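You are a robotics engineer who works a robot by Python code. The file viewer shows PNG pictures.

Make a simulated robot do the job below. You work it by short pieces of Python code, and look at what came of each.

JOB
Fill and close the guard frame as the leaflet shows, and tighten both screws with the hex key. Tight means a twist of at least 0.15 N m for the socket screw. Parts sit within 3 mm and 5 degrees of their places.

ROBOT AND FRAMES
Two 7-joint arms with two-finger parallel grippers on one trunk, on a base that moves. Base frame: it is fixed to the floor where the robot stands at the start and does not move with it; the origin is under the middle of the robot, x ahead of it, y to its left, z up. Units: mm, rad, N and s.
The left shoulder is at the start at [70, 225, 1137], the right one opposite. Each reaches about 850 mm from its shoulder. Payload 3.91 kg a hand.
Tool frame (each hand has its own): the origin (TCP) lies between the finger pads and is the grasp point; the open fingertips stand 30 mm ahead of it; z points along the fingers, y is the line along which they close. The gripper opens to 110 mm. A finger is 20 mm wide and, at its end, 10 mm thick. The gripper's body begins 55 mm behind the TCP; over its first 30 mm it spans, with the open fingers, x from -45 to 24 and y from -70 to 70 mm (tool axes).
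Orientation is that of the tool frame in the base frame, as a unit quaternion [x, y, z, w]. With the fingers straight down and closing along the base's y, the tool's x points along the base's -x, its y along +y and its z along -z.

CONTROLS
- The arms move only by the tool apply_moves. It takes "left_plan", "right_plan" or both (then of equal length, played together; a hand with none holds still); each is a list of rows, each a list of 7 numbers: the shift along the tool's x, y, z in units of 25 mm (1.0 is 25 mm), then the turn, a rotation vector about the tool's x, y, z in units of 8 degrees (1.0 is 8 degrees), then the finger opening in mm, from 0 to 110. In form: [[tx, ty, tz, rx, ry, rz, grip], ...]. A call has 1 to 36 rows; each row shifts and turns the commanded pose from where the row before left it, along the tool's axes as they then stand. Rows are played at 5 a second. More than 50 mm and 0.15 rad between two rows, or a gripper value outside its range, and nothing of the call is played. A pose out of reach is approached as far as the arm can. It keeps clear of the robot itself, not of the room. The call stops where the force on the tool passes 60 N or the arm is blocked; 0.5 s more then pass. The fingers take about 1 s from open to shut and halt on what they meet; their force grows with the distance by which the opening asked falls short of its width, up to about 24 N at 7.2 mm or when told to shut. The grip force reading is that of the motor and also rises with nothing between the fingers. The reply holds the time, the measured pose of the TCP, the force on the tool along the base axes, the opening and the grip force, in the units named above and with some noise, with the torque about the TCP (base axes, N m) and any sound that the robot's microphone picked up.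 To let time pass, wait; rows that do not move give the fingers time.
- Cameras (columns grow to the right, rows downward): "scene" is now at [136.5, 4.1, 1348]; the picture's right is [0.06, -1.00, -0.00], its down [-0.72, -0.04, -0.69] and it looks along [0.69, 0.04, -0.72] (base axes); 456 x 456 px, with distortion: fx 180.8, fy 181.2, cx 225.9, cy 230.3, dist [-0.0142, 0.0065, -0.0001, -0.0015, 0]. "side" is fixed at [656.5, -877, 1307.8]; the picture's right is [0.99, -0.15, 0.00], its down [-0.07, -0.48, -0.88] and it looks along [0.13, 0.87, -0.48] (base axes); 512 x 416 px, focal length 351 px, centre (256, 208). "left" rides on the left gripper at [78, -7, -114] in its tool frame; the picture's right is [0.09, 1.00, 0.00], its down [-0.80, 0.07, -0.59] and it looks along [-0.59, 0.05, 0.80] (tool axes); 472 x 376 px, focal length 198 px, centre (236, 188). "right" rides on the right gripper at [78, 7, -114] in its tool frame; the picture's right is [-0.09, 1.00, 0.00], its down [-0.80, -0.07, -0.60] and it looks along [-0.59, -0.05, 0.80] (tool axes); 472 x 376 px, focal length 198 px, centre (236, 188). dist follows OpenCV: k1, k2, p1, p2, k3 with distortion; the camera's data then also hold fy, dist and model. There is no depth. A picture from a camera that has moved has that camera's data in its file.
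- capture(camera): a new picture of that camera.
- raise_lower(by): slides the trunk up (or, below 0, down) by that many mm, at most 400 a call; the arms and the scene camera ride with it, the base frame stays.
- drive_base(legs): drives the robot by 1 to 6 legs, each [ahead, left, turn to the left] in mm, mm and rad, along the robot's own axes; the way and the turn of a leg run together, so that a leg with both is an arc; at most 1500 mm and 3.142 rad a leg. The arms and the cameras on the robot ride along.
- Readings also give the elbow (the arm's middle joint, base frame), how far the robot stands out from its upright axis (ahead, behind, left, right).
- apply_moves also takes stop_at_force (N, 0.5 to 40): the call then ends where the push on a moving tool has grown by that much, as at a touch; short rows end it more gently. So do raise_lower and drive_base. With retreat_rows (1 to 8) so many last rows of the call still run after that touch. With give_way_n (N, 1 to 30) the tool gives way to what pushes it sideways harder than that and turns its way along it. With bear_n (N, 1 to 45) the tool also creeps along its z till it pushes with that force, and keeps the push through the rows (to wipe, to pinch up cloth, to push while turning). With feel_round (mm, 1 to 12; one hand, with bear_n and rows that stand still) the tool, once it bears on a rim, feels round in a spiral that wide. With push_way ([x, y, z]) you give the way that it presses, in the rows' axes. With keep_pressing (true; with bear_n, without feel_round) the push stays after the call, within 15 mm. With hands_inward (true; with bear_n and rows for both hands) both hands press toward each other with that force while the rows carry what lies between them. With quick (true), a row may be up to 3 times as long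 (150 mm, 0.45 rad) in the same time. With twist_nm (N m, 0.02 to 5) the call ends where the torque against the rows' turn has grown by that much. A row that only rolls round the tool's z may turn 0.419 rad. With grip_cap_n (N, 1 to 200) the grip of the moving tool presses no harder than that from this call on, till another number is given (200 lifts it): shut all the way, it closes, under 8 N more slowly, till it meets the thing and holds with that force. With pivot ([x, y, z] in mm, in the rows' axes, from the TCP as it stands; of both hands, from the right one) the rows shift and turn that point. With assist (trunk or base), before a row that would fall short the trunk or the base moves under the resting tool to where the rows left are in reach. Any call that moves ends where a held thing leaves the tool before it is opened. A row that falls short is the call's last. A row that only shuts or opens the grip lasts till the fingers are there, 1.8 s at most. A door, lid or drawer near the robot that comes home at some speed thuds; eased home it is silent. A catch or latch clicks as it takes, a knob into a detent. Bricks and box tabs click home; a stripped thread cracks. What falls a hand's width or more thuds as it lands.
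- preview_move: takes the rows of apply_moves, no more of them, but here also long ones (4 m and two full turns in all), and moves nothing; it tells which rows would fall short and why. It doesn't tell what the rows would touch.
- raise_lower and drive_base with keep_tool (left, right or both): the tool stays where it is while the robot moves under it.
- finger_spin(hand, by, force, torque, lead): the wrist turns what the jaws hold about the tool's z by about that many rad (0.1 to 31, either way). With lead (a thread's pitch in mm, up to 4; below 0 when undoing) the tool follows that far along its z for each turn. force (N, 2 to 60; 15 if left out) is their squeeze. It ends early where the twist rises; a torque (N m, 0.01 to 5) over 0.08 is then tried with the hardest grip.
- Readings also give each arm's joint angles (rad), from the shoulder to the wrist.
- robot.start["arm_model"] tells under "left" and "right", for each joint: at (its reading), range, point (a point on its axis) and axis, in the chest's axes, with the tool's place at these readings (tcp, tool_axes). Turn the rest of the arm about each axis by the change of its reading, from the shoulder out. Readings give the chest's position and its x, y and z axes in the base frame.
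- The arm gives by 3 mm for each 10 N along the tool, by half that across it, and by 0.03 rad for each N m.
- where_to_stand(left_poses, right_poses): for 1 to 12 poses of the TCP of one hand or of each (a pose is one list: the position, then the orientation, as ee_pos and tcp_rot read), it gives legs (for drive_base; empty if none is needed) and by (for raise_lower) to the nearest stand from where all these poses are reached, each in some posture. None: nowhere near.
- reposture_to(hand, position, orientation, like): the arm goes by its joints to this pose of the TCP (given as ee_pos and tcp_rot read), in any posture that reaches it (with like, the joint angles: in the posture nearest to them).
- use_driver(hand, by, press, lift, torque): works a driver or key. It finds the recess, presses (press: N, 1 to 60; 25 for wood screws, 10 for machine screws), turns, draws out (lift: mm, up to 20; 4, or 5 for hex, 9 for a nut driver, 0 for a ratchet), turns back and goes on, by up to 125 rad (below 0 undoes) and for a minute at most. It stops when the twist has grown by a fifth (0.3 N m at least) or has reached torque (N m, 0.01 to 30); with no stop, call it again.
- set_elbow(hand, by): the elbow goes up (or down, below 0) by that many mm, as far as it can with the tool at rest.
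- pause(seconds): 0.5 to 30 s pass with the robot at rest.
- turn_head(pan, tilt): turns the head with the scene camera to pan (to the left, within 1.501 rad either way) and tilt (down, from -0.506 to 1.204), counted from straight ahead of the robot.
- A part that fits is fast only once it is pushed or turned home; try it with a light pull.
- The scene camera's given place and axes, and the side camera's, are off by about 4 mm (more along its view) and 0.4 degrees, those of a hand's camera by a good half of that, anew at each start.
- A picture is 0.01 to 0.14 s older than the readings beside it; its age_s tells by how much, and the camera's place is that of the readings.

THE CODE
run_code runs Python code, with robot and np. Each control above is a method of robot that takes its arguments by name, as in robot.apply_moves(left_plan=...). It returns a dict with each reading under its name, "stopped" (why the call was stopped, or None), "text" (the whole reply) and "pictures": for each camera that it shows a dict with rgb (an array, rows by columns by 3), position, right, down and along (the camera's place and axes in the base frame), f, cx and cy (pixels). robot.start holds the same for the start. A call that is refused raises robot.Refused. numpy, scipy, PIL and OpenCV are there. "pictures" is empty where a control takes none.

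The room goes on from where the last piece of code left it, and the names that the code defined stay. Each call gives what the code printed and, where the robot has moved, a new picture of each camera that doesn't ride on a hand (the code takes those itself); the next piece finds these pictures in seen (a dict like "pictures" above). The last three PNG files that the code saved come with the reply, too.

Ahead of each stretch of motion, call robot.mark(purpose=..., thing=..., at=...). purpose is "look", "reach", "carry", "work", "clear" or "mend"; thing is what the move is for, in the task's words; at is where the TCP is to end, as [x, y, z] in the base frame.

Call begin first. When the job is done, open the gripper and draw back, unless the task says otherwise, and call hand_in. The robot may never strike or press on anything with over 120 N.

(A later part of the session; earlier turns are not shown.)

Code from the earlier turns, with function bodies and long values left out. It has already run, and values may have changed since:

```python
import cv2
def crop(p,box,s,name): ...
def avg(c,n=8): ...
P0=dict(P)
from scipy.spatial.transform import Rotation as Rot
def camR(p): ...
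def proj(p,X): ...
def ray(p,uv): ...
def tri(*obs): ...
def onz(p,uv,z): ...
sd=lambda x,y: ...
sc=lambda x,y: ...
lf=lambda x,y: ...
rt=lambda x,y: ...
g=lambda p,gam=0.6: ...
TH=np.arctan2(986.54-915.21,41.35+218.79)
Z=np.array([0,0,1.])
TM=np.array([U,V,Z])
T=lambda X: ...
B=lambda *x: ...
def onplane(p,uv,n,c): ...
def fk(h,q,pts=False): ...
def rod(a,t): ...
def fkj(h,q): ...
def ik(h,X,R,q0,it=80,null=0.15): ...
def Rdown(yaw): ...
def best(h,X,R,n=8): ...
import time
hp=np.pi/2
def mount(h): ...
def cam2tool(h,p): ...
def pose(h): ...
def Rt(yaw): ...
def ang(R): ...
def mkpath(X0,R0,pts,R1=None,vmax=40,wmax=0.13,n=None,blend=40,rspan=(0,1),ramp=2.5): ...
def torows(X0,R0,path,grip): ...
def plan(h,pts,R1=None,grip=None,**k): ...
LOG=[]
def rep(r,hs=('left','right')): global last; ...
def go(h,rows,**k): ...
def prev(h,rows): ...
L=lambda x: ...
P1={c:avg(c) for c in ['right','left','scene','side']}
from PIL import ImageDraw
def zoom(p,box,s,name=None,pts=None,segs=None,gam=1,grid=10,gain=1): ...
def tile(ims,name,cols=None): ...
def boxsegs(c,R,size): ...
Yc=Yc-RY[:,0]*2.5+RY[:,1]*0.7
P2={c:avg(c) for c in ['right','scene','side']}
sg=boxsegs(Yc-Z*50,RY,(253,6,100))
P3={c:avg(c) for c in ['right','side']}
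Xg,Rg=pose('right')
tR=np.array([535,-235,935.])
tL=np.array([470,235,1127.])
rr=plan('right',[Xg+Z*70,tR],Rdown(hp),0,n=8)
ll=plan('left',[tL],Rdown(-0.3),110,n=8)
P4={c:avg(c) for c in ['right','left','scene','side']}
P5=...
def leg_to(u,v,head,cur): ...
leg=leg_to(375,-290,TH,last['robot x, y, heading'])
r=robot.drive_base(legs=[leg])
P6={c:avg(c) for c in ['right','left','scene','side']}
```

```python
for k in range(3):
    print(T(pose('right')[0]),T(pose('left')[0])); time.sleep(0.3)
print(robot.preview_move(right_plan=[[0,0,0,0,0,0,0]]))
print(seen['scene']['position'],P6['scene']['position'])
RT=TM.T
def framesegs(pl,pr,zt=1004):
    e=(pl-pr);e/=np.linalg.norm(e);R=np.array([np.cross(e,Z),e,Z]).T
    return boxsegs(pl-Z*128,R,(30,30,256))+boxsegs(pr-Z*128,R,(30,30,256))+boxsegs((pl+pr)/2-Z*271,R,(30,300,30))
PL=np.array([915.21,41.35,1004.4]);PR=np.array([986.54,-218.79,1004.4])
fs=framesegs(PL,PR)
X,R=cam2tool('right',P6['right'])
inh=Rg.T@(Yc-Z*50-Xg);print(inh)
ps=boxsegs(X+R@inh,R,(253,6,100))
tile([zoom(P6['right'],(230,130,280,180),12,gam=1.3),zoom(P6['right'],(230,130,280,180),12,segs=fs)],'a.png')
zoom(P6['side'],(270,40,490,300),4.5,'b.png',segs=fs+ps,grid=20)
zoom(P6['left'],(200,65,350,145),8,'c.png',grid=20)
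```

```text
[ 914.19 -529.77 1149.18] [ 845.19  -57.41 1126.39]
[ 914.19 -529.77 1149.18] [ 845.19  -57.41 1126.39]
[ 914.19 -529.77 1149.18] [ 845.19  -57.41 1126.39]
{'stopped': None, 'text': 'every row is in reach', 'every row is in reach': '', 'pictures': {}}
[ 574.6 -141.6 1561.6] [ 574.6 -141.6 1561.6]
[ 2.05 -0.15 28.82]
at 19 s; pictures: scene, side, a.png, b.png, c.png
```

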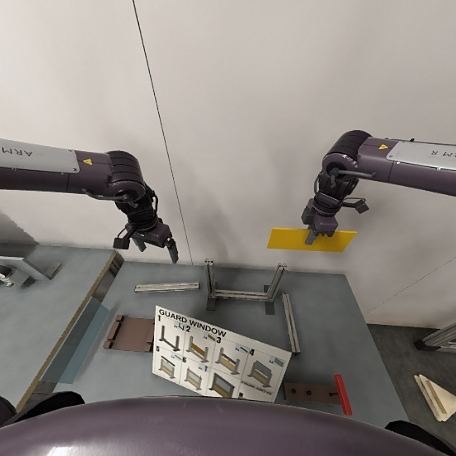

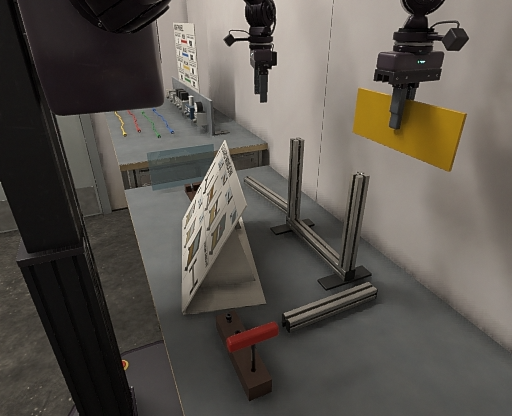

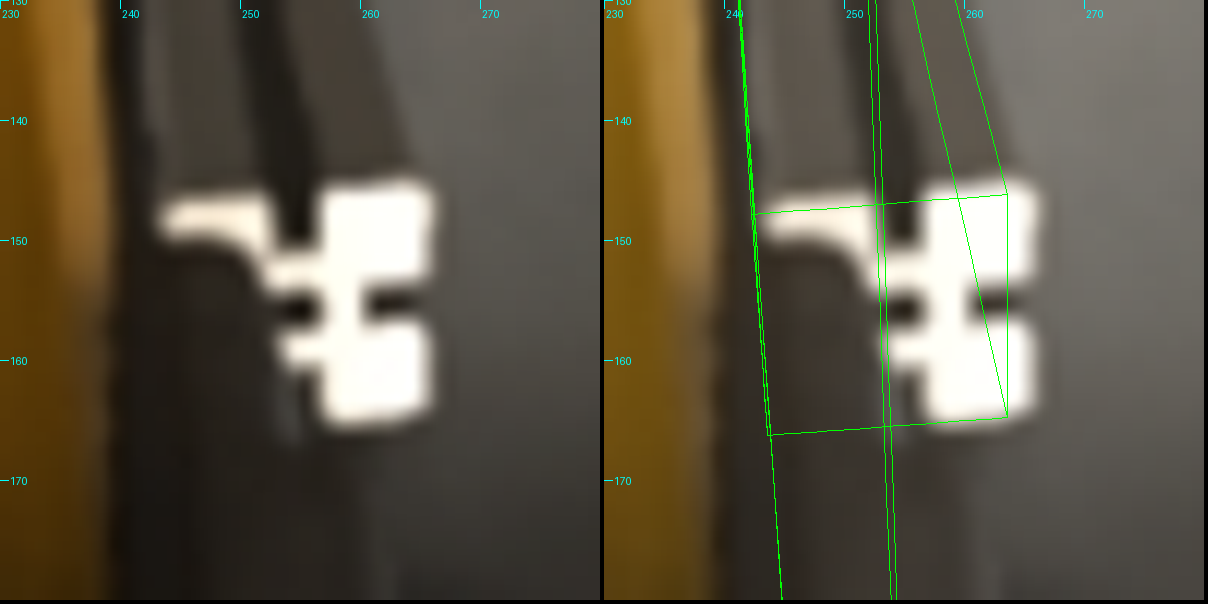

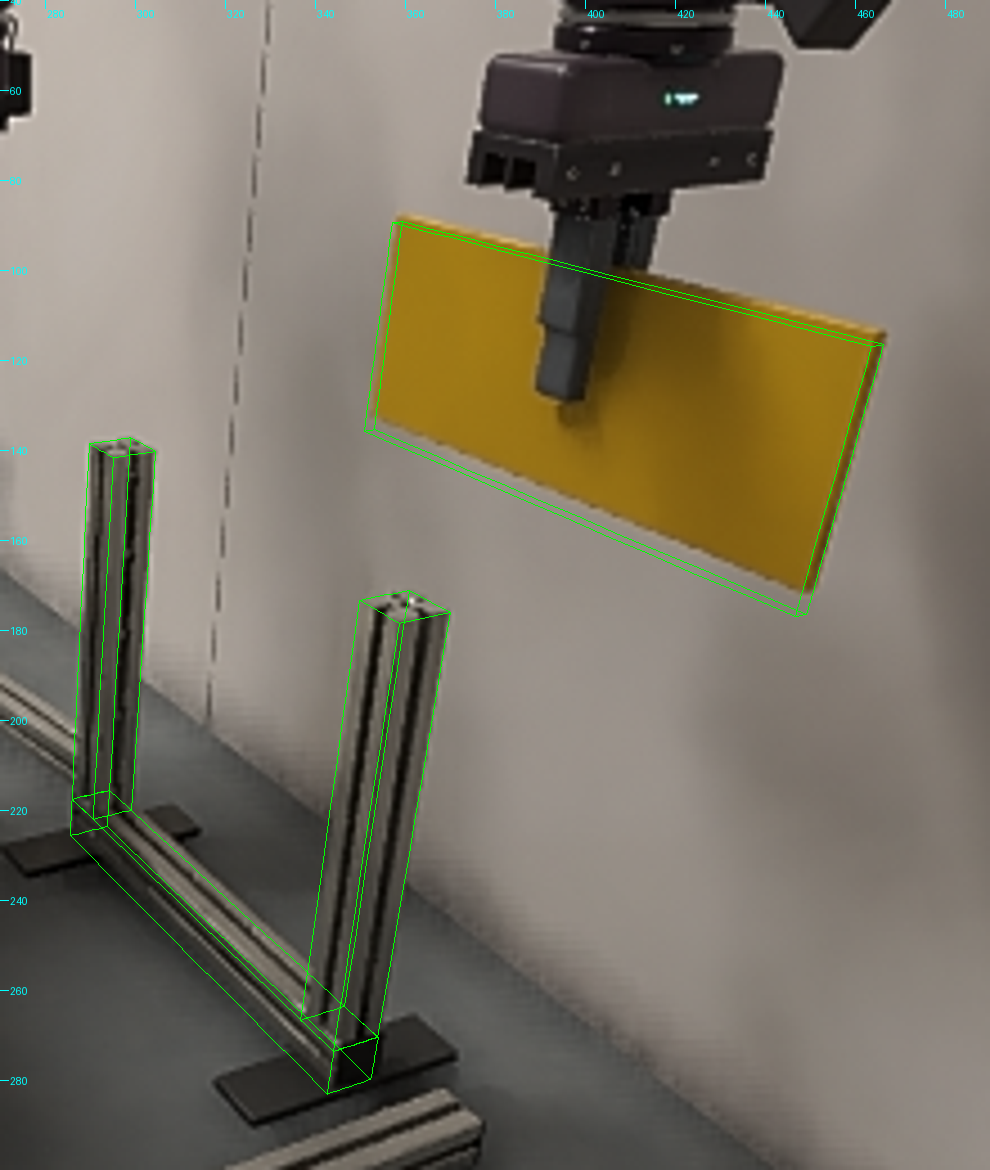

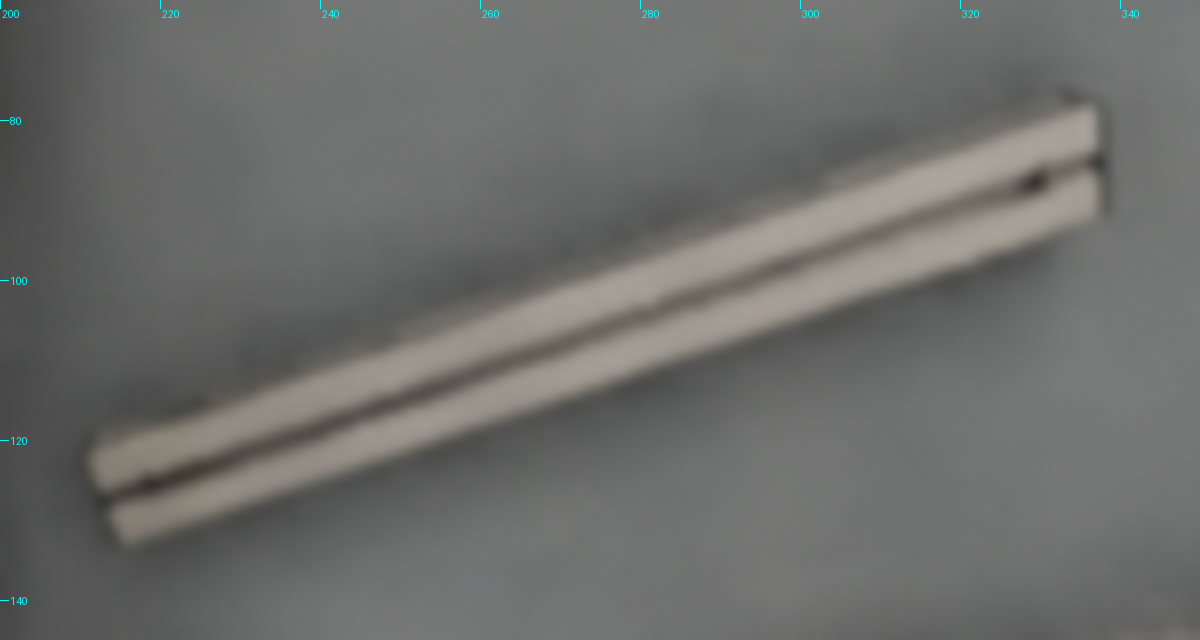

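```python
for r in [robot.start]+LOG:
    o=[]
    for h in ['left','right']:
        x,R,_,_=fkj(h,r[h+'_joint angles']); A=np.array(r['chest axes']).T
        o+=[np.array(r[h+'_ee_pos']),A@x+r['chest position']-r[h+'_ee_pos']]
    print(*o,r['chest position'])
for Pk in [P0,P1,P2,P4,P5,P6]: print(Pk['scene']['position'],np.round(Pk['scene']['along'],4).tolist(),Pk['side']['position'])
tile([zoom(P6['scene'],(40,240,380,425),3.6,grid=20,gam=.8),zoom(P6['scene'],(190,215,370,325),6,grid=20,segs=fs+ps)],'a.png',1)
```

```text
[ 586.   187.8 1126.9] [-5.12  0.05  1.44] [ 420.4 -290.6 1148. ] [-3.44  0.42  0.13] [5.0, -0.0, 1135.7]
[ 586.4  187.5 1127.3] [-6.1  -0.27  2.03] [ 557.7 -312.9  987.6] [-5.08  0.89  2.88] [5.0, -1.1, 1136.2]
[ 586.3  187.5 1127.2] [-5.51  0.64  2.53] [ 546.2 -273.6  790.7] [-3.99  1.04  3.35] [5.7, 0.0, 1138.2]
[ 586.4  187.6 1127.2] [-5.21  0.55  3.13] [ 546.3 -274.   790.6] [-3.88  1.06  3.56] [5.7, -0.1, 1138.2]
[ 467.   234.8 1128.1] [-5.12  0.9   0.17] [ 534.  -236.5  936. ] [-3.76  0.59  3.29] [4.3, -0.1, 1136.0]
[ 467.4  234.2 1126.6] [-3.77  2.9   1.6 ] [ 532.4 -236.5 1150.3] [-0.97  1.95  3.97] [6.8, 1.3, 1351.1]
[ 828.3  168.1 1127. ] [-2.52 -1.59  1.87] [1020.8 -267.7 1151.2] [-3.38 -1.59  1.95] [448.8, -182.9, 1350.8]
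[ 136.5    4.1 1348. ] [0.6896, 0.0434, -0.7229] [ 656.5 -877.  1307.8]
[ 137.7    3.9 1347.2] [0.689, 0.0435, -0.7234] [ 656.5 -877.  1307.8]
[ 137.8    4.1 1348.8] [0.6889, 0.0434, -0.7235] [ 656.5 -877.  1307.8]
[ 136.9    4.8 1347.4] [0.6894, 0.043, -0.7231] [ 656.5 -877.  1307.8]
[ 138.4    5.  1561.7] [0.6891, 0.0429, -0.7234] [ 656.5 -877.  1307.8]
[ 574.6 -141.6 1561.6] [0.6516, 0.2264, -0.7239] [ 656.5 -877.  1307.8]
at 19 s; pictures: a.png
```

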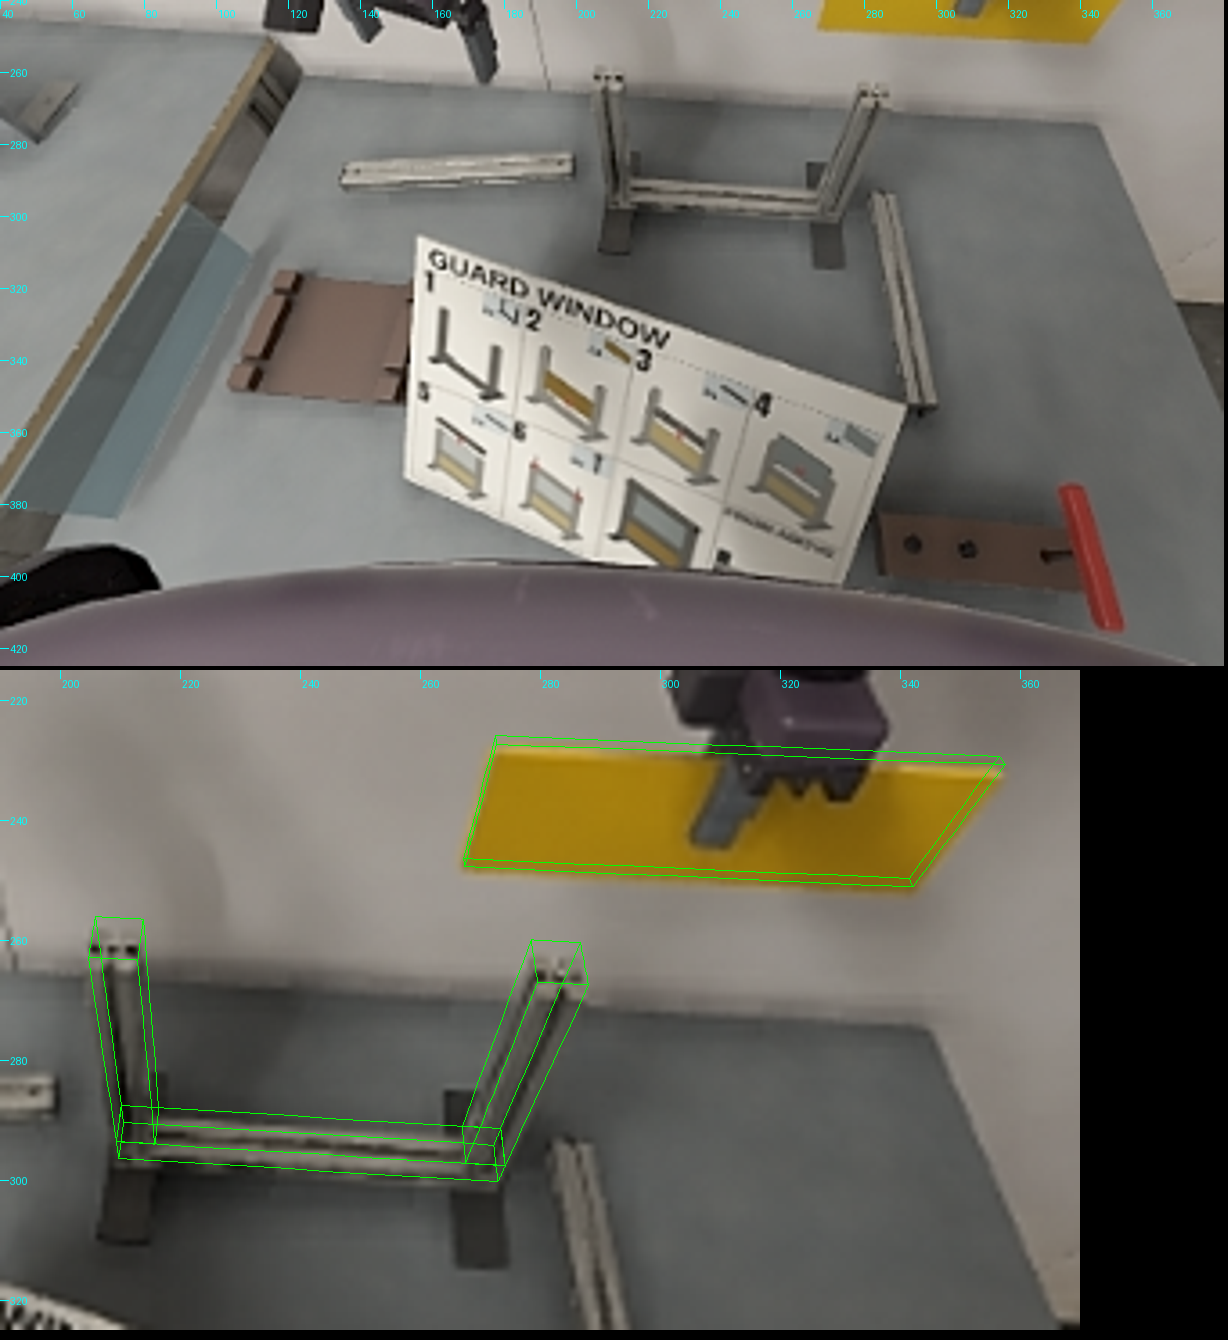

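```python
def gray(p): return cv2.cvtColor(p['rgb'],cv2.COLOR_RGB2GRAY)
def cam_from_tool(h,X,R,p):
    M,t=mount(h); C=M@R.T; q=dict(p); q.update(position=X+R@t,right=C[0],down=C[1],along=C[2]); return q
def eepose(r,h): return np.array(r[h+'_ee_pos']),Rot.from_quat(r[h+'_tcp_rot']).as_matrix()
a,b=P2['right'],P3['right']
pts=np.array([[268,41],[356,15],[170,160],[128,180],[111,52],[342,132],[202,128],[60,200]],np.float32);zs=[0,0,740,770,740,230,712,800]
q,st,_=cv2.calcOpticalFlowPyrLK(gray(a),gray(b),pts,None,winSize=(15,15),maxLevel=1)
ea=cam_from_tool('right',*eepose(LOG[1],'right'),a);eb=cam_from_tool('right',*eepose(LOG[2],'right'),b)
for p_,q_,z in zip(pts,q,zs):
    print(p_,'flow',q_-p_,'cam',proj(b,onz(a,p_,z))[0]-p_,'ee',proj(eb,onz(ea,p_,z))[0]-p_)
print(LOG[1]['right_tcp_rot'],LOG[2]['right_tcp_rot'],LOG[1]['right_joint angles'],LOG[2]['right_joint angles'])
for Pk,r in [(P0,robot.start),(P1,LOG[0]),(P2,LOG[1]),(P3,LOG[2]),(P4,LOG[3]),(P5,LOG[4]),(P6,LOG[5])]:
    for h in ['left','right']:
        if h in Pk:
            X,R=cam2tool(h,Pk[h]);Xe,Re=eepose(r,h); print(h,T(X),T(Xe-X),np.degrees(T(Rot.from_matrix(Re@R.T).as_rotvec())))
```

```text
[268.  41.] flow [ 1.1  -0.48] cam [ 1.34 -1.33] ee [ 0.49 -0.13]
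[356.  15.] flow [ 1.64 -1.03] cam [ 2.11 -2.06] ee [ 0.78 -1.  ]
[170. 160.] flow [0.35 0.76] cam [ 0.97 -0.92] ee [0.48 0.77]
[128. 180.] flow [0.86 0.79] cam [ 1.02 -0.91] ee [0.73 0.95]
[111.  52.] flow [0.46 1.43] cam [ 0.67 -1.26] ee [0.19 1.8 ]
[342. 132.] flow [ 1.87 -0.46] cam [ 1.78 -1.02] ee [ 1.17 -0.5 ]
[202. 128.] flow [-18.07  -8.97] cam [ 0.97 -1.04] ee [0.27 0.66]
[ 60. 200.] flow [11.83 -4.09] cam [ 1.31 -0.97] ee [1.35 1.2 ]
[0.787, -0.617, 0.0, 0.001] [0.785, -0.62, 0.001, 0.0] [1.768, 0.682, -2.173, 1.426, -1.119, 0.216, 0.508] [1.768, 0.688, -2.171, 1.431, -1.115, 0.211, 0.513]
left [ 614.79   26.26 1125.97] [ 0.01 -0.1   0.93] [ 0.11 -0.05  0.  ]
right [ 329.27 -394.41 1148.83] [-0.68  2.99 -0.83] [ 0.01 -0.01 -0.01]
left [ 615.07   25.86 1126.3 ] [ 0.04 -0.1   1.  ] [ 0.03 -0.09  0.02]
right [ 455.96 -449.05  988.04] [-0.86 -0.18 -0.44] [ 0.07 -0.02 -0.18]
right [ 453.79 -409.49  790.87] [ 0.62  1.19 -0.17] [ 0.   -0.11  0.06]
right [ 454.58 -408.68  790.82] [-0.18 -0.03 -0.22] [-0.16  0.04 -0.11]
left [ 514.15  102.68 1125.98] [-1.68  0.27  2.12] [-0.02 -0.02  0.22]
right [ 452.51 -368.69  937.38] [-0.05 -0.6  -1.38] [ 0.15 -0.04 -0.08]
left [ 512.7   104.13 1125.65] [-0.01 -1.87  0.95] [-0.17 -0.14  0.16]
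right [ 453.27 -368.87 1151.66] [-2.37 -0.   -1.36] [ 0.08 -0.05 -0.19]
left [ 845.19  -57.41 1126.39] [-1.93  0.49  0.61] [-0.   -0.17  0.15]
right [ 914.19 -529.77 1149.18] [-0.52  1.66  2.02] [ 0.03  0.22 -0.13]
at 19 s; pictures: none, as the robot has not moved
```

```python
src=r'''
import itertools
from scipy.ndimage import map_coordinates, gaussian_filter
from scipy.spatial import cKDTree
def rv(v): return cv2.Rodrigues(np.radians(np.array(v,float)))[0]
Rz=lambda d:rv([0,0,d])
I3=np.eye(3)
def profile(c,R,Ln,w=8,core=14):
    # axis along local x
    o=(15+w/2)/2; s_=15-w/2
    return [(c+R@np.array([0,a*o,b*o]),R,np.array([Ln,s_,s_]),True) for a in(-1,1) for b in(-1,1)]+[(c,R,np.array([Ln-.2,core,core]),False)]
Ry90=rv([0,90,0])
def objpose(n,st,G,tool):
    # st: name of a pose parameter (6: position, rotation x,y then yaw) or (hand,name)
    if isinstance(st,tuple):
        X,R=tool[st[0]];g=G[st[1]]; return X+R@g[:3],R@rv(g[3:])@np.diag([1.,-1,-1])
    g=G[st]
    if len(g)==3: return np.array([g[0],g[1],G['zt'][0]+HALF[n](G)]),Rz(g[2])
    return g[:3],Rz(g[5])@rv([g[3],g[4],0])
HALF=dict(frame=lambda G:0,mid=lambda G:15,top=lambda G:15,yel=lambda G:G['yd'][1]/2,blue=lambda G:G['bd'][1]/2,block=lambda G:G['kd'][2]/2,table=lambda G:-10,rack=lambda G:0)
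def boxes(n,st,G,tool):
    c,R=objpose(n,st,G,tool)
    if n=='frame':
        sp,H,ft,fl,fw=G['fd'];o=profile(c+R@[0,0,ft+15],R,sp+30)
        for s_ in(-1,1):
            o+=profile(c+R@[s_*sp/2,0,(H+ft+30)/2],R@Ry90,H-ft-30)
            o.append((c+R@[s_*sp/2,0,ft/2],R,np.array([fw,fl,ft]),True))
            o.append((c+R@[s_*(sp/2+16),0,ft+15],R,np.array([4,31,31]),False))
        return o
    if n in('mid','top'):
        Ln=G[n+'l'][0];o=profile(c,R,Ln)
        return o
    if n=='yel': return [(c,R,np.array([G['yd'][0],G['yd'][2],G['yd'][1]]),True)]
    if n=='blue': return [(c,R,np.array([G['bd'][0],G['bd'][2],G['bd'][1]]),True)]
    if n=='block': return [(c,R,G['kd'],True)]
    if n=='leaf': return [(c,R,np.array([G['ld'][0],1.5,G['ld'][1]]),True)]
    if n=='key':
        kl,kw,kh,sl=G['keyd']; return [(c,R,np.array([kl,kw,kh]),True),(c+R@[0,0,-sl/2],R,np.array([4,4,sl]),False)]
    if n=='table': return [(c+R@[0,-300,0],R,np.array([1100,600,20]),'front')]
CS=np.array(list(itertools.product([-.5,.5],repeat=3)))
EDG=[(CS[i],CS[j]) for i in range(8) for j in range(i) if (CS[i]!=CS[j]).sum()==1]
def handboxes(X,R,op,own):
    o=[(X+R@[0,s_*(op/2+6),15],R,np.array([23,13.5,33]),False) for s_ in(-1,1)]+[(X+R@[0,s_*(op/2+9),-25],R,np.array([26,19.5,72]),False) for s_ in(-1,1)]
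    o.append((X+R@[-10,0,-80],R,np.array([72,165,56]),False))
    if not own: o+=[(X+R@[0,0,-190],R,np.array([110,110,170]),False),(X+R@[70,0,-125],R,np.array([80,50,50]),False)]
    return o
def tools(S,G):
    o={}
    for h in('left','right'):
        X,R=S['tool'][h];d=G[S['name']+h];X=X+d[:3];R=rv(d[3:])@R
        if S['odo']: q=G[S['odo']];X=Rz(q[2])@(X-OC)+OC+[q[0],q[1],0];R=Rz(q[2])@R
        o[h]=(X,R)
    return o
OC=np.array([375,-290,0.])
def camera(S,c,G,tool):
    p=S['pics'][c];d=G['m'+c]
    if c in('left','right'):
        M,t=mount(c);X,R=tool[c];pos=X+R@(t+d[:3]);C=rv(d[3:])@M@R.T
    else:
        pos=T(p['position']);C=camR(p)@TM.T;pos=pos+C.T@d[:3];C=rv(d[3:])@C
        if c=='scene':
            e=G[S['name']+c];pos=pos+e[:3];C=rv(e[3:])@C
            if S['odo']: q=G[S['odo']];pos=Rz(q[2])@(pos-OC)+OC+[q[0],q[1],0];C=C@Rz(q[2]).T
    q=dict(p);q.update(position=pos,right=C[0],down=C[1],along=C[2]);return q
def hidden(o,Pw,bx):
    hid=np.zeros(len(Pw),bool);D=Pw-o;Ln=np.linalg.norm(D,axis=1)
    for c,R,sz,_ in bx:
        ol=(o-c)@R;dl=D@R;hs=sz/2-0.05
        with np.errstate(divide='ignore',invalid='ignore'):
            t1=(-hs-ol)/dl;t2=(hs-ol)/dl
        tn=np.minimum(t1,t2).max(1);tf=np.maximum(t1,t2).min(1)
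        hid|=(tn<tf)&(tf>0)&(tn<1)
    return hid
def allboxes(S,G,tool): return [(n,i,b) for n,st in S['objs'].items() for i,b in enumerate(boxes(n,st,G,tool))]
def visedges(S,c,G,step=1.0):
    tool=tools(S,G);p=camera(S,c,G,tool);ab=allboxes(S,G,tool);H,W=p['rgb'].shape[:2]
    occ=[b for n,i,b in ab if n!='table']+S.get('occ',[])
    for h in tool: occ+=handboxes(*tool[h],S['open'][h],h==c)
    out=[];eid=0
    for k,(n,i,(cc,R,sz,use)) in enumerate(ab):
        if not use: continue
        for a,b in EDG:
            if use=='front' and not(a[1]==b[1]==.5 and a[2]==b[2]==.5):continue
            eid+=1;Ln=np.linalg.norm((a-b)*sz)
            if Ln<7.5: continue
            t=np.linspace(0,1,60);Pw=cc+((a+t[:,None]*(b-a))*sz)@R.T
            ok=(Pw-p['position'])@p['along']>25
            if ok.sum()<2: continue
            t=t[ok];uv=proj(p,Pw[ok]);sl=np.r_[0,np.cumsum(np.linalg.norm(np.diff(uv,axis=0),axis=1))]
            if sl[-1]<3 or sl[-1]>5000: continue
            ss=np.arange(0,sl[-1],step);tt=np.interp(ss,sl,t);lo=a+tt[:,None]*(b-a);Pw=cc+(lo*sz)@R.T
            uv=proj(p,Pw);tg=proj(p,Pw+R@((b-a)*sz)*1e-3)-uv;tg/=np.linalg.norm(tg,axis=1)[:,None]
            out.append(np.c_[np.full(len(uv),k),np.full(len(uv),eid),lo,uv,tg,Pw,np.minimum(ss,sl[-1]-ss),np.arange(len(uv))])
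    if not out: return p,ab,np.zeros((0,14))
    E=np.vstack(out);E=E[(E[:,5]>4)&(E[:,5]<W-4)&(E[:,6]>4)&(E[:,6]<H-4)]
    if c=='scene': E=E[E[:,6]<388]
    E=E[~hidden(p['position'],E[:,9:12],occ)]
    return p,ab,E
def detect(S,c,G,rng_=2.0,sep=2.2,thr=5):
    p,ab,E=visedges(S,c,G)
    if len(E)==0: return np.zeros((0,9))
    tr=cKDTree(E[:,5:7]);cand=np.where((E[:,13]%3==0)&(E[:,12]>1.9))[0];keep=[];rr=[]
    for i in cand:
        nb=np.array(tr.query_ball_point(E[i,5:7],6));nb=nb[E[nb,1]!=E[i,1]]
        d=E[nb,5:7]-E[i,5:7];tg=E[i,7:9];al=np.abs(d@tg);ac=np.abs(d@[tg[1],-tg[0]])
        m=ac[al<1.2]
        if ab[int(E[i,0])][0]=='leaf': m=m[m>1.5]
        m=m.min() if len(m) else 9
        if m>sep: keep.append(i);rr.append(min(rng_,m*0.5))
    if not keep: return np.zeros((0,9))
    E=E[keep];rr=np.array(rr);tg=E[:,7:9];nr=np.c_[tg[:,1],-tg[:,0]];s_=np.arange(-rng_-.75,rng_+.76,.25)
    Q=E[:,None,None,5:7]+s_[None,:,None,None]*nr[:,None,None,:]+np.array([-1.2,-.4,.4,1.2])[None,None,:,None]*tg[:,None,None,:]
    if 'sm' not in S['pics'][c]: S['pics'][c]['sm']=gaussian_filter(p['rgb'].astype(float)@[.3,.59,.11],0.5)
    im=S['pics'][c]['sm']
    pr=map_coordinates(im,[Q[...,1]-.5,Q[...,0]-.5],order=3,mode='nearest').mean(2)
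    g=np.abs(pr[:,4:]-pr[:,:-4]);sg=s_[2:-2];o=[]
    for i in range(len(E)):
        gi=np.where(np.abs(sg)<=rr[i],g[i],0);j=gi.argmax()
        if gi[j]<thr or j==0 or j==len(sg)-1 or g[i,j-1]>g[i,j] or g[i,j+1]>g[i,j]: continue
        off=sg[j]+.25*.5*(g[i,j-1]-g[i,j+1])/(g[i,j-1]-2*g[i,j]+g[i,j+1]-1e-9)
        o.append([E[i,0],*E[i,2:5],*(E[i,5:7]+off*nr[i]),*nr[i],min(1,gi[j]/15),E[i,1]])
    if not o: return np.zeros((0,9))
    o=np.array(o)
    for e in np.unique(o[:,9]):
        m=o[:,9]==e;o[m,8]/=np.sqrt(1+m.sum()/4)
    return o[:,:9]
def resid(S,G,raw=False):
    tool=tools(S,G);ab=allboxes(S,G,tool);out=[]
    Cc=np.array([b[0] for _,_,b in ab]);Rr=np.array([b[1] for _,_,b in ab]);Sz=np.array([b[2] for _,_,b in ab])
    for c,o in S['obs'].items():
        if len(o)==0: out.append(np.zeros(0));continue
        k=o[:,0].astype(int);Pw=Cc[k]+np.einsum('nij,nj->ni',Rr[k],o[:,1:4]*Sz[k])
        r=((proj(camera(S,c,G,tool),Pw)-o[:,4:6])*o[:,6:8]).sum(1)
        out.append(r if raw else r*o[:,8]*S['w'][c]/0.35)
    if not raw:
        for c,fn,uv,sg in S.get('pts',[]): out.append((proj(camera(S,c,G,tool),fn(G,tool))[0]-uv)/sg)
    return out if raw else np.concatenate(out)
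def solve(states,free=None,rngs=(2,2,1.5),verbose=True):
    global COV
    if free is None: free=list(G)
    idx=[(k,i) for k in free for i in range(len(G[k])) if PRI[k][1][i]>0]
    for rg in rngs:
        for S in states: S['obs']={c:detect(S,c,G,rg) for c in S['pics']}
        for it in range(3):
            A=np.diag([1/PRI[k][1][i]**2 for k,i in idx]);b=np.array([(PRI[k][0][i]-G[k][i])/PRI[k][1][i]**2 for k,i in idx])
            for S in states:
                S['w']={c:1/np.sqrt(1+(r/(0.35*rg))**2) for c,r in zip(S['obs'],resid(S,G,True))}
                r0=resid(S,G);J=np.zeros((len(r0),len(idx)))
                used={v[1] if isinstance(v,tuple) else v for v in S['objs'].values()}
                for j,(k,i) in enumerate(idx):
                    if k[0]=='S' and not k.startswith(S['name']): continue
                    if k[0]=='P' and k not in used: continue
                    G[k][i]+=.01;J[:,j]=(resid(S,G)-r0)/.01;G[k][i]-=.01
                A+=J.T@J;b-=J.T@r0
            d=np.linalg.solve(A,b)
            for j,(k,i) in enumerate(idx): G[k][i]+=d[j]
    Cv=np.linalg.inv(A);COV=(idx,Cv);sdv=np.sqrt(np.diag(Cv))
    for k in free: SD[k]=np.array([sdv[idx.index((k,i))] if (k,i) in idx else 0 for i in range(len(G[k]))])
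    if verbose:
        for S in states: print(S['name'],{c:(len(r),round(float(np.median(np.abs(r))),2)) for c,r in zip(S['obs'],resid(S,G,True)) if len(r)})
def show(*ks):
    for k in ks or G: print(k,G[k],'+-',SD.get(k))
def par(k,v,s_):
    v=np.atleast_1d(np.array(v,float));G[k]=v.copy();PRI[k]=(v.copy(),np.broadcast_to(np.array(s_,float),v.shape).copy())
def state(name,pics,r,objs,odo=None):
    S=dict(name=name,pics=dict(pics),objs=dict(objs),odo=odo,tool={},open={},occ=list(OCC),r=r)
    for h in('left','right'):
        X,R=eepose(r,h);S['tool'][h]=(T(X),TM@R);S['open'][h]=r[h+'_opening'];par(name+h,np.zeros(6),[.6]*3+[.12]*3)
    par(name+'scene',np.zeros(6),[.8]*3+[.05]*3);ST[name]=S;return S
def view(S,c,box,s_,gam=1,obs=False,grid=20,pts=None,edges=True,gain=1):
    p,ab,E=visedges(S,c,G,step=min(1,4/s_));im=zoom(p,box,s_,gam=gam,grid=grid,pts=pts,gain=gain);d=ImageDraw.Draw(im)
    if edges:
        for q in E[:,5:7]: x,y=(q[0]-box[0])*s_,(q[1]-box[1])*s_;d.rectangle([x-.5,y-.5,x+.5,y+.5] if s_>5 else [x,y,x,y],fill=(0,255,0))
    if obs:
        for q in S['obs'][c][:,4:6]: x,y=(q[0]-box[0])*s_,(q[1]-box[1])*s_;d.rectangle([x-1,y-1,x+1,y+1],fill=(255,0,0))
    return im
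'''
exec(src)
G={};PRI={};SD={};ST={}
par('zt',712,5);par('Pframe',[894,-336,90],[5,5,2]);par('fd',[270,292,5,140,38],[3,5,2,5,3])
e1=T(onz(P6['left'],(212.3,127.3),742));e2=T(onz(P6['left'],(337,85),742));print(e1,e2)
par('Ptop',[*((e1+e2)/2)[:2],np.degrees(np.arctan2(*(e2-e1)[1::-1]))],[5,5,2]);par('topl',np.linalg.norm(e2-e1),5)
par('Pmid',[802,-547.3,1.4],[5,5,2]);par('midl',236,4)
par('Pyel',[*T(Yc)[:2],88.3],[5,5,2]);par('yd',[253,98,6],[4,4,.01]);par('PyelH',[2,0,27.5,0,0,0],[3,.5,3,.3,.5,.3])
b1,b2=T([447.74,391.91,0]),T([693.96,455.75,0])
par('Pblue',[*((b1+b2)/2)[:2],np.degrees(np.arctan2(*(b2-b1)[1::-1]))],[5,5,2]);par('bd',[253,153,5],[4,4,1])
lc=T([[720.45,141.53,978.22],[730.63,-279.53,980.65],[569.3,137.54,714.64]]);ex=lc[0]-lc[1];ez=lc[0]-lc[2]
par('Pleaf',[*((lc[1]+lc[2])/2),np.degrees(np.arccos(ez[2]/np.linalg.norm(ez))),0,np.degrees(np.arctan2(ex[1],ex[0]))],[5,5,5,2,.05,2]);par('ld',[np.linalg.norm(ex),np.linalg.norm(ez)],5)
kc=np.array([T(onz(*sd(*q),744)) for q in [(384,787),(458,762),(607,1040),(517,1077)]]);print(kc)
ex=kc[0]+kc[1]-kc[2]-kc[3]
par('Pblock',[*kc.mean(0)[:2],np.degrees(np.arctan2(ex[1],ex[0]))],[5,5,2]);par('kd',[np.linalg.norm(ex)/2,42,32],4)
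par('Ptable',[435,-280,89.9],[5,0,1])
for c in('left','right'): par('m'+c,np.zeros(6),[1.6]*3+[.2]*3)
for c in('scene','side'): par('m'+c,np.zeros(6),[3,3,5,.4,.4,.4])
par('odo0',[0,0,0],[3,3,.2])
lp=G['Pleaf'];Rl=Rz(lp[5])
OCC=[(np.array([lp[0],lp[1],730])+Rl@[0,-40,0],Rl,np.array([415,130,40]),False),(np.array([lp[0],lp[1],800])+Rl@[0,-60,0],Rl,np.array([300,60,140]),False),(np.array([565,-640,835.]),I3,np.array([105,26,26]),False)]
OB=dict(frame='Pframe',mid='Pmid',top='Ptop',yel='Pyel',blue='Pblue',leaf='Pleaf',block='Pblock',table='Ptable')
sub=lambda P_,*k:{c:P_[c] for c in k}
state('S00',P0,robot.start,OB,'odo0');state('S01',sub(P1,'right'),LOG[0],OB,'odo0');state('S02',sub(P2,'right'),LOG[1],OB,'odo0')
OB['yel']=('right','PyelH')
state('S04',sub(P4,'left','right','side'),LOG[3],OB,'odo0');state('S05',P5,LOG[4],OB,'odo0');state('S06',P6,LOG[5],OB)
t0=time.time();solve(list(ST.values()),rngs=(3.5,3,2,1.5));print(time.time()-t0);show()
S=ST['S06']
tile([view(S,'right',(0,0,472,240),3,obs=True),view(S,'left',(0,0,472,240),3,obs=True)],'a.png',1)
view(S,'side',(130,60,490,416),4,obs=True).save('b.png')
```

```text
[ 929.29 -136.96  742.  ] [892.94 165.31 742.  ]
[[ 546.48 -487.76  744.  ]
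 [ 588.97 -487.03  744.  ]
 [ 588.94 -669.07  744.  ]
 [ 545.89 -668.87  744.  ]]
S00 {'scene': (231, 0.12), 'side': (970, 0.22), 'left': (402, 0.14), 'right': (307, 0.18)}
S01 {'right': (592, 0.23)}
S02 {'right': (322, 0.21)}
S04 {'left': (312, 0.11), 'right': (418, 0.21), 'side': (903, 0.23)}
S05 {'right': (676, 0.22), 'left': (288, 0.19), 'scene': (203, 0.2), 'side': (961, 0.24)}
S06 {'right': (476, 0.21), 'left': (516, 0.43), 'scene': (252, 0.17), 'side': (955, 0.24)}
10.940452814102173
zt [713.39] +- [1.15]
Pframe [ 889.48 -336.34   90.19] +- [0.61 0.77 0.1 ]
fd [270.58 288.72   7.93 141.09  39.66] +- [0.46 1.2  0.34 0.71 0.53]
Ptop [906.87  14.08  97.53] +- [1.04 2.5  0.18]
topl [304.67] +- [4.51]
Pmid [ 794.22 -549.69    1.52] +- [0.7  0.79 0.12]
midl [235.37] +- [0.65]
Pyel [ 451.86 -410.41   88.68] +- [0.8  1.19 0.12]
yd [253.69  96.19   6.  ] +- [0.84 0.52 0.01]
PyelH [ 1.99 -0.13 27.2  -0.07  0.05  0.  ] +- [0.82 0.37 1.05 0.08 0.21 0.11]
Pblue [657.08 258.68  -0.95] +- [1.27 1.29 0.16]
bd [254.15 153.69   6.81] +- [0.81 1.13 0.27]
Pleaf [ 604.18 -238.85  850.57   30.02    0.01   76.15] +- [0.74 0.85 1.08 0.07 0.04 0.1 ]
ld [423.85 303.26] +- [0.66 0.57]
Pblock [ 561.39 -581.46   89.95] +- [0.76 0.88 0.13]
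kd [181.25  44.13  34.12] +- [0.41 0.21 0.24]
Ptable [ 429.64 -280.     90.01] +- [0.86 0.   0.1 ]
mleft [ 0.8   1.68 -0.55 -0.4   0.01  0.1 ] +- [0.88 0.93 1.07 0.09 0.09 0.09]
mright [ 2.64 -0.14  0.12  0.08 -0.19  0.03] +- [0.71 0.44 1.   0.07 0.07 0.08]
mscene [-2.09 -0.14 -1.76 -0.36 -0.17  0.3 ] +- [1.48 1.33 1.26 0.09 0.1  0.08]
mside [-1.53  4.76 -1.45 -0.18  0.22 -0.06] +- [1.33 1.2  1.31 0.05 0.08 0.05]
odo0 [-1.95  1.07 -0.09] +- [0.78 0.91 0.07]
S00left [-0.16 -0.57 -0.5   0.04 -0.01  0.05] +- [0.49 0.49 0.46 0.08 0.08 0.07]
S00right [-0.03  0.31 -0.05  0.03  0.01 -0.02] +- [0.53 0.55 0.53 0.08 0.09 0.07]
S00scene [-0.21  0.35  0.07  0.01  0.01 -0.01] +- [0.66 0.68 0.69 0.04 0.04 0.05]
S01left [0. 0. 0. 0. 0. 0.] +- [0.6  0.6  0.6  0.12 0.12 0.12]
S01right [-0.17  0.04  0.56  0.18 -0.01  0.16] +- [0.37 0.37 0.37 0.07 0.07 0.07]
S01scene [0. 0. 0. 0. 0. 0.] +- [0.8  0.8  0.8  0.05 0.05 0.05]
S02left [0. 0. 0. 0. 0. 0.] +- [0.6  0.6  0.6  0.12 0.12 0.12]
S02right [-0.98 -0.61 -0.77  0.06  0.17 -0.04] +- [0.35 0.36 0.47 0.11 0.08 0.09]
S02scene [0. 0. 0. 0. 0. 0.] +- [0.8  0.8  0.8  0.05 0.05 0.05]
S04left [-0.12  0.16 -0.26  0.14 -0.07 -0.09] +- [0.5  0.49 0.49 0.08 0.08 0.07]
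S04right [ 0.35  0.39  0.37 -0.24  0.15 -0.16] +- [0.33 0.34 0.46 0.08 0.08 0.07]
S04scene [-0. -0. -0. -0. -0. -0.] +- [0.8  0.8  0.8  0.05 0.05 0.05]
S05left [-0.03  0.68  0.11  0.19  0.02 -0.01] +- [0.51 0.49 0.5  0.08 0.08 0.07]
S05right [ 1.14 -0.56  0.29  0.08 -0.01  0.13] +- [0.35 0.4  0.4  0.07 0.06 0.07]
S05scene [ 0.08  0.01 -0.25 -0.   -0.    0.  ] +- [0.67 0.69 0.7  0.04 0.04 0.05]
S06left [ 0.5   0.06  0.72 -0.38  0.11  0.07] +- [0.53 0.55 0.56 0.08 0.09 0.08]
S06right [ 0.15  0.12 -0.41  0.04 -0.24 -0.01] +- [0.5  0.52 0.44 0.08 0.07 0.08]
S06scene [ 0.19 -0.18  0.22 -0.01 -0.01  0.02] +- [0.67 0.69 0.69 0.04 0.04 0.05]
at 19 s; pictures: a.png, b.png
```

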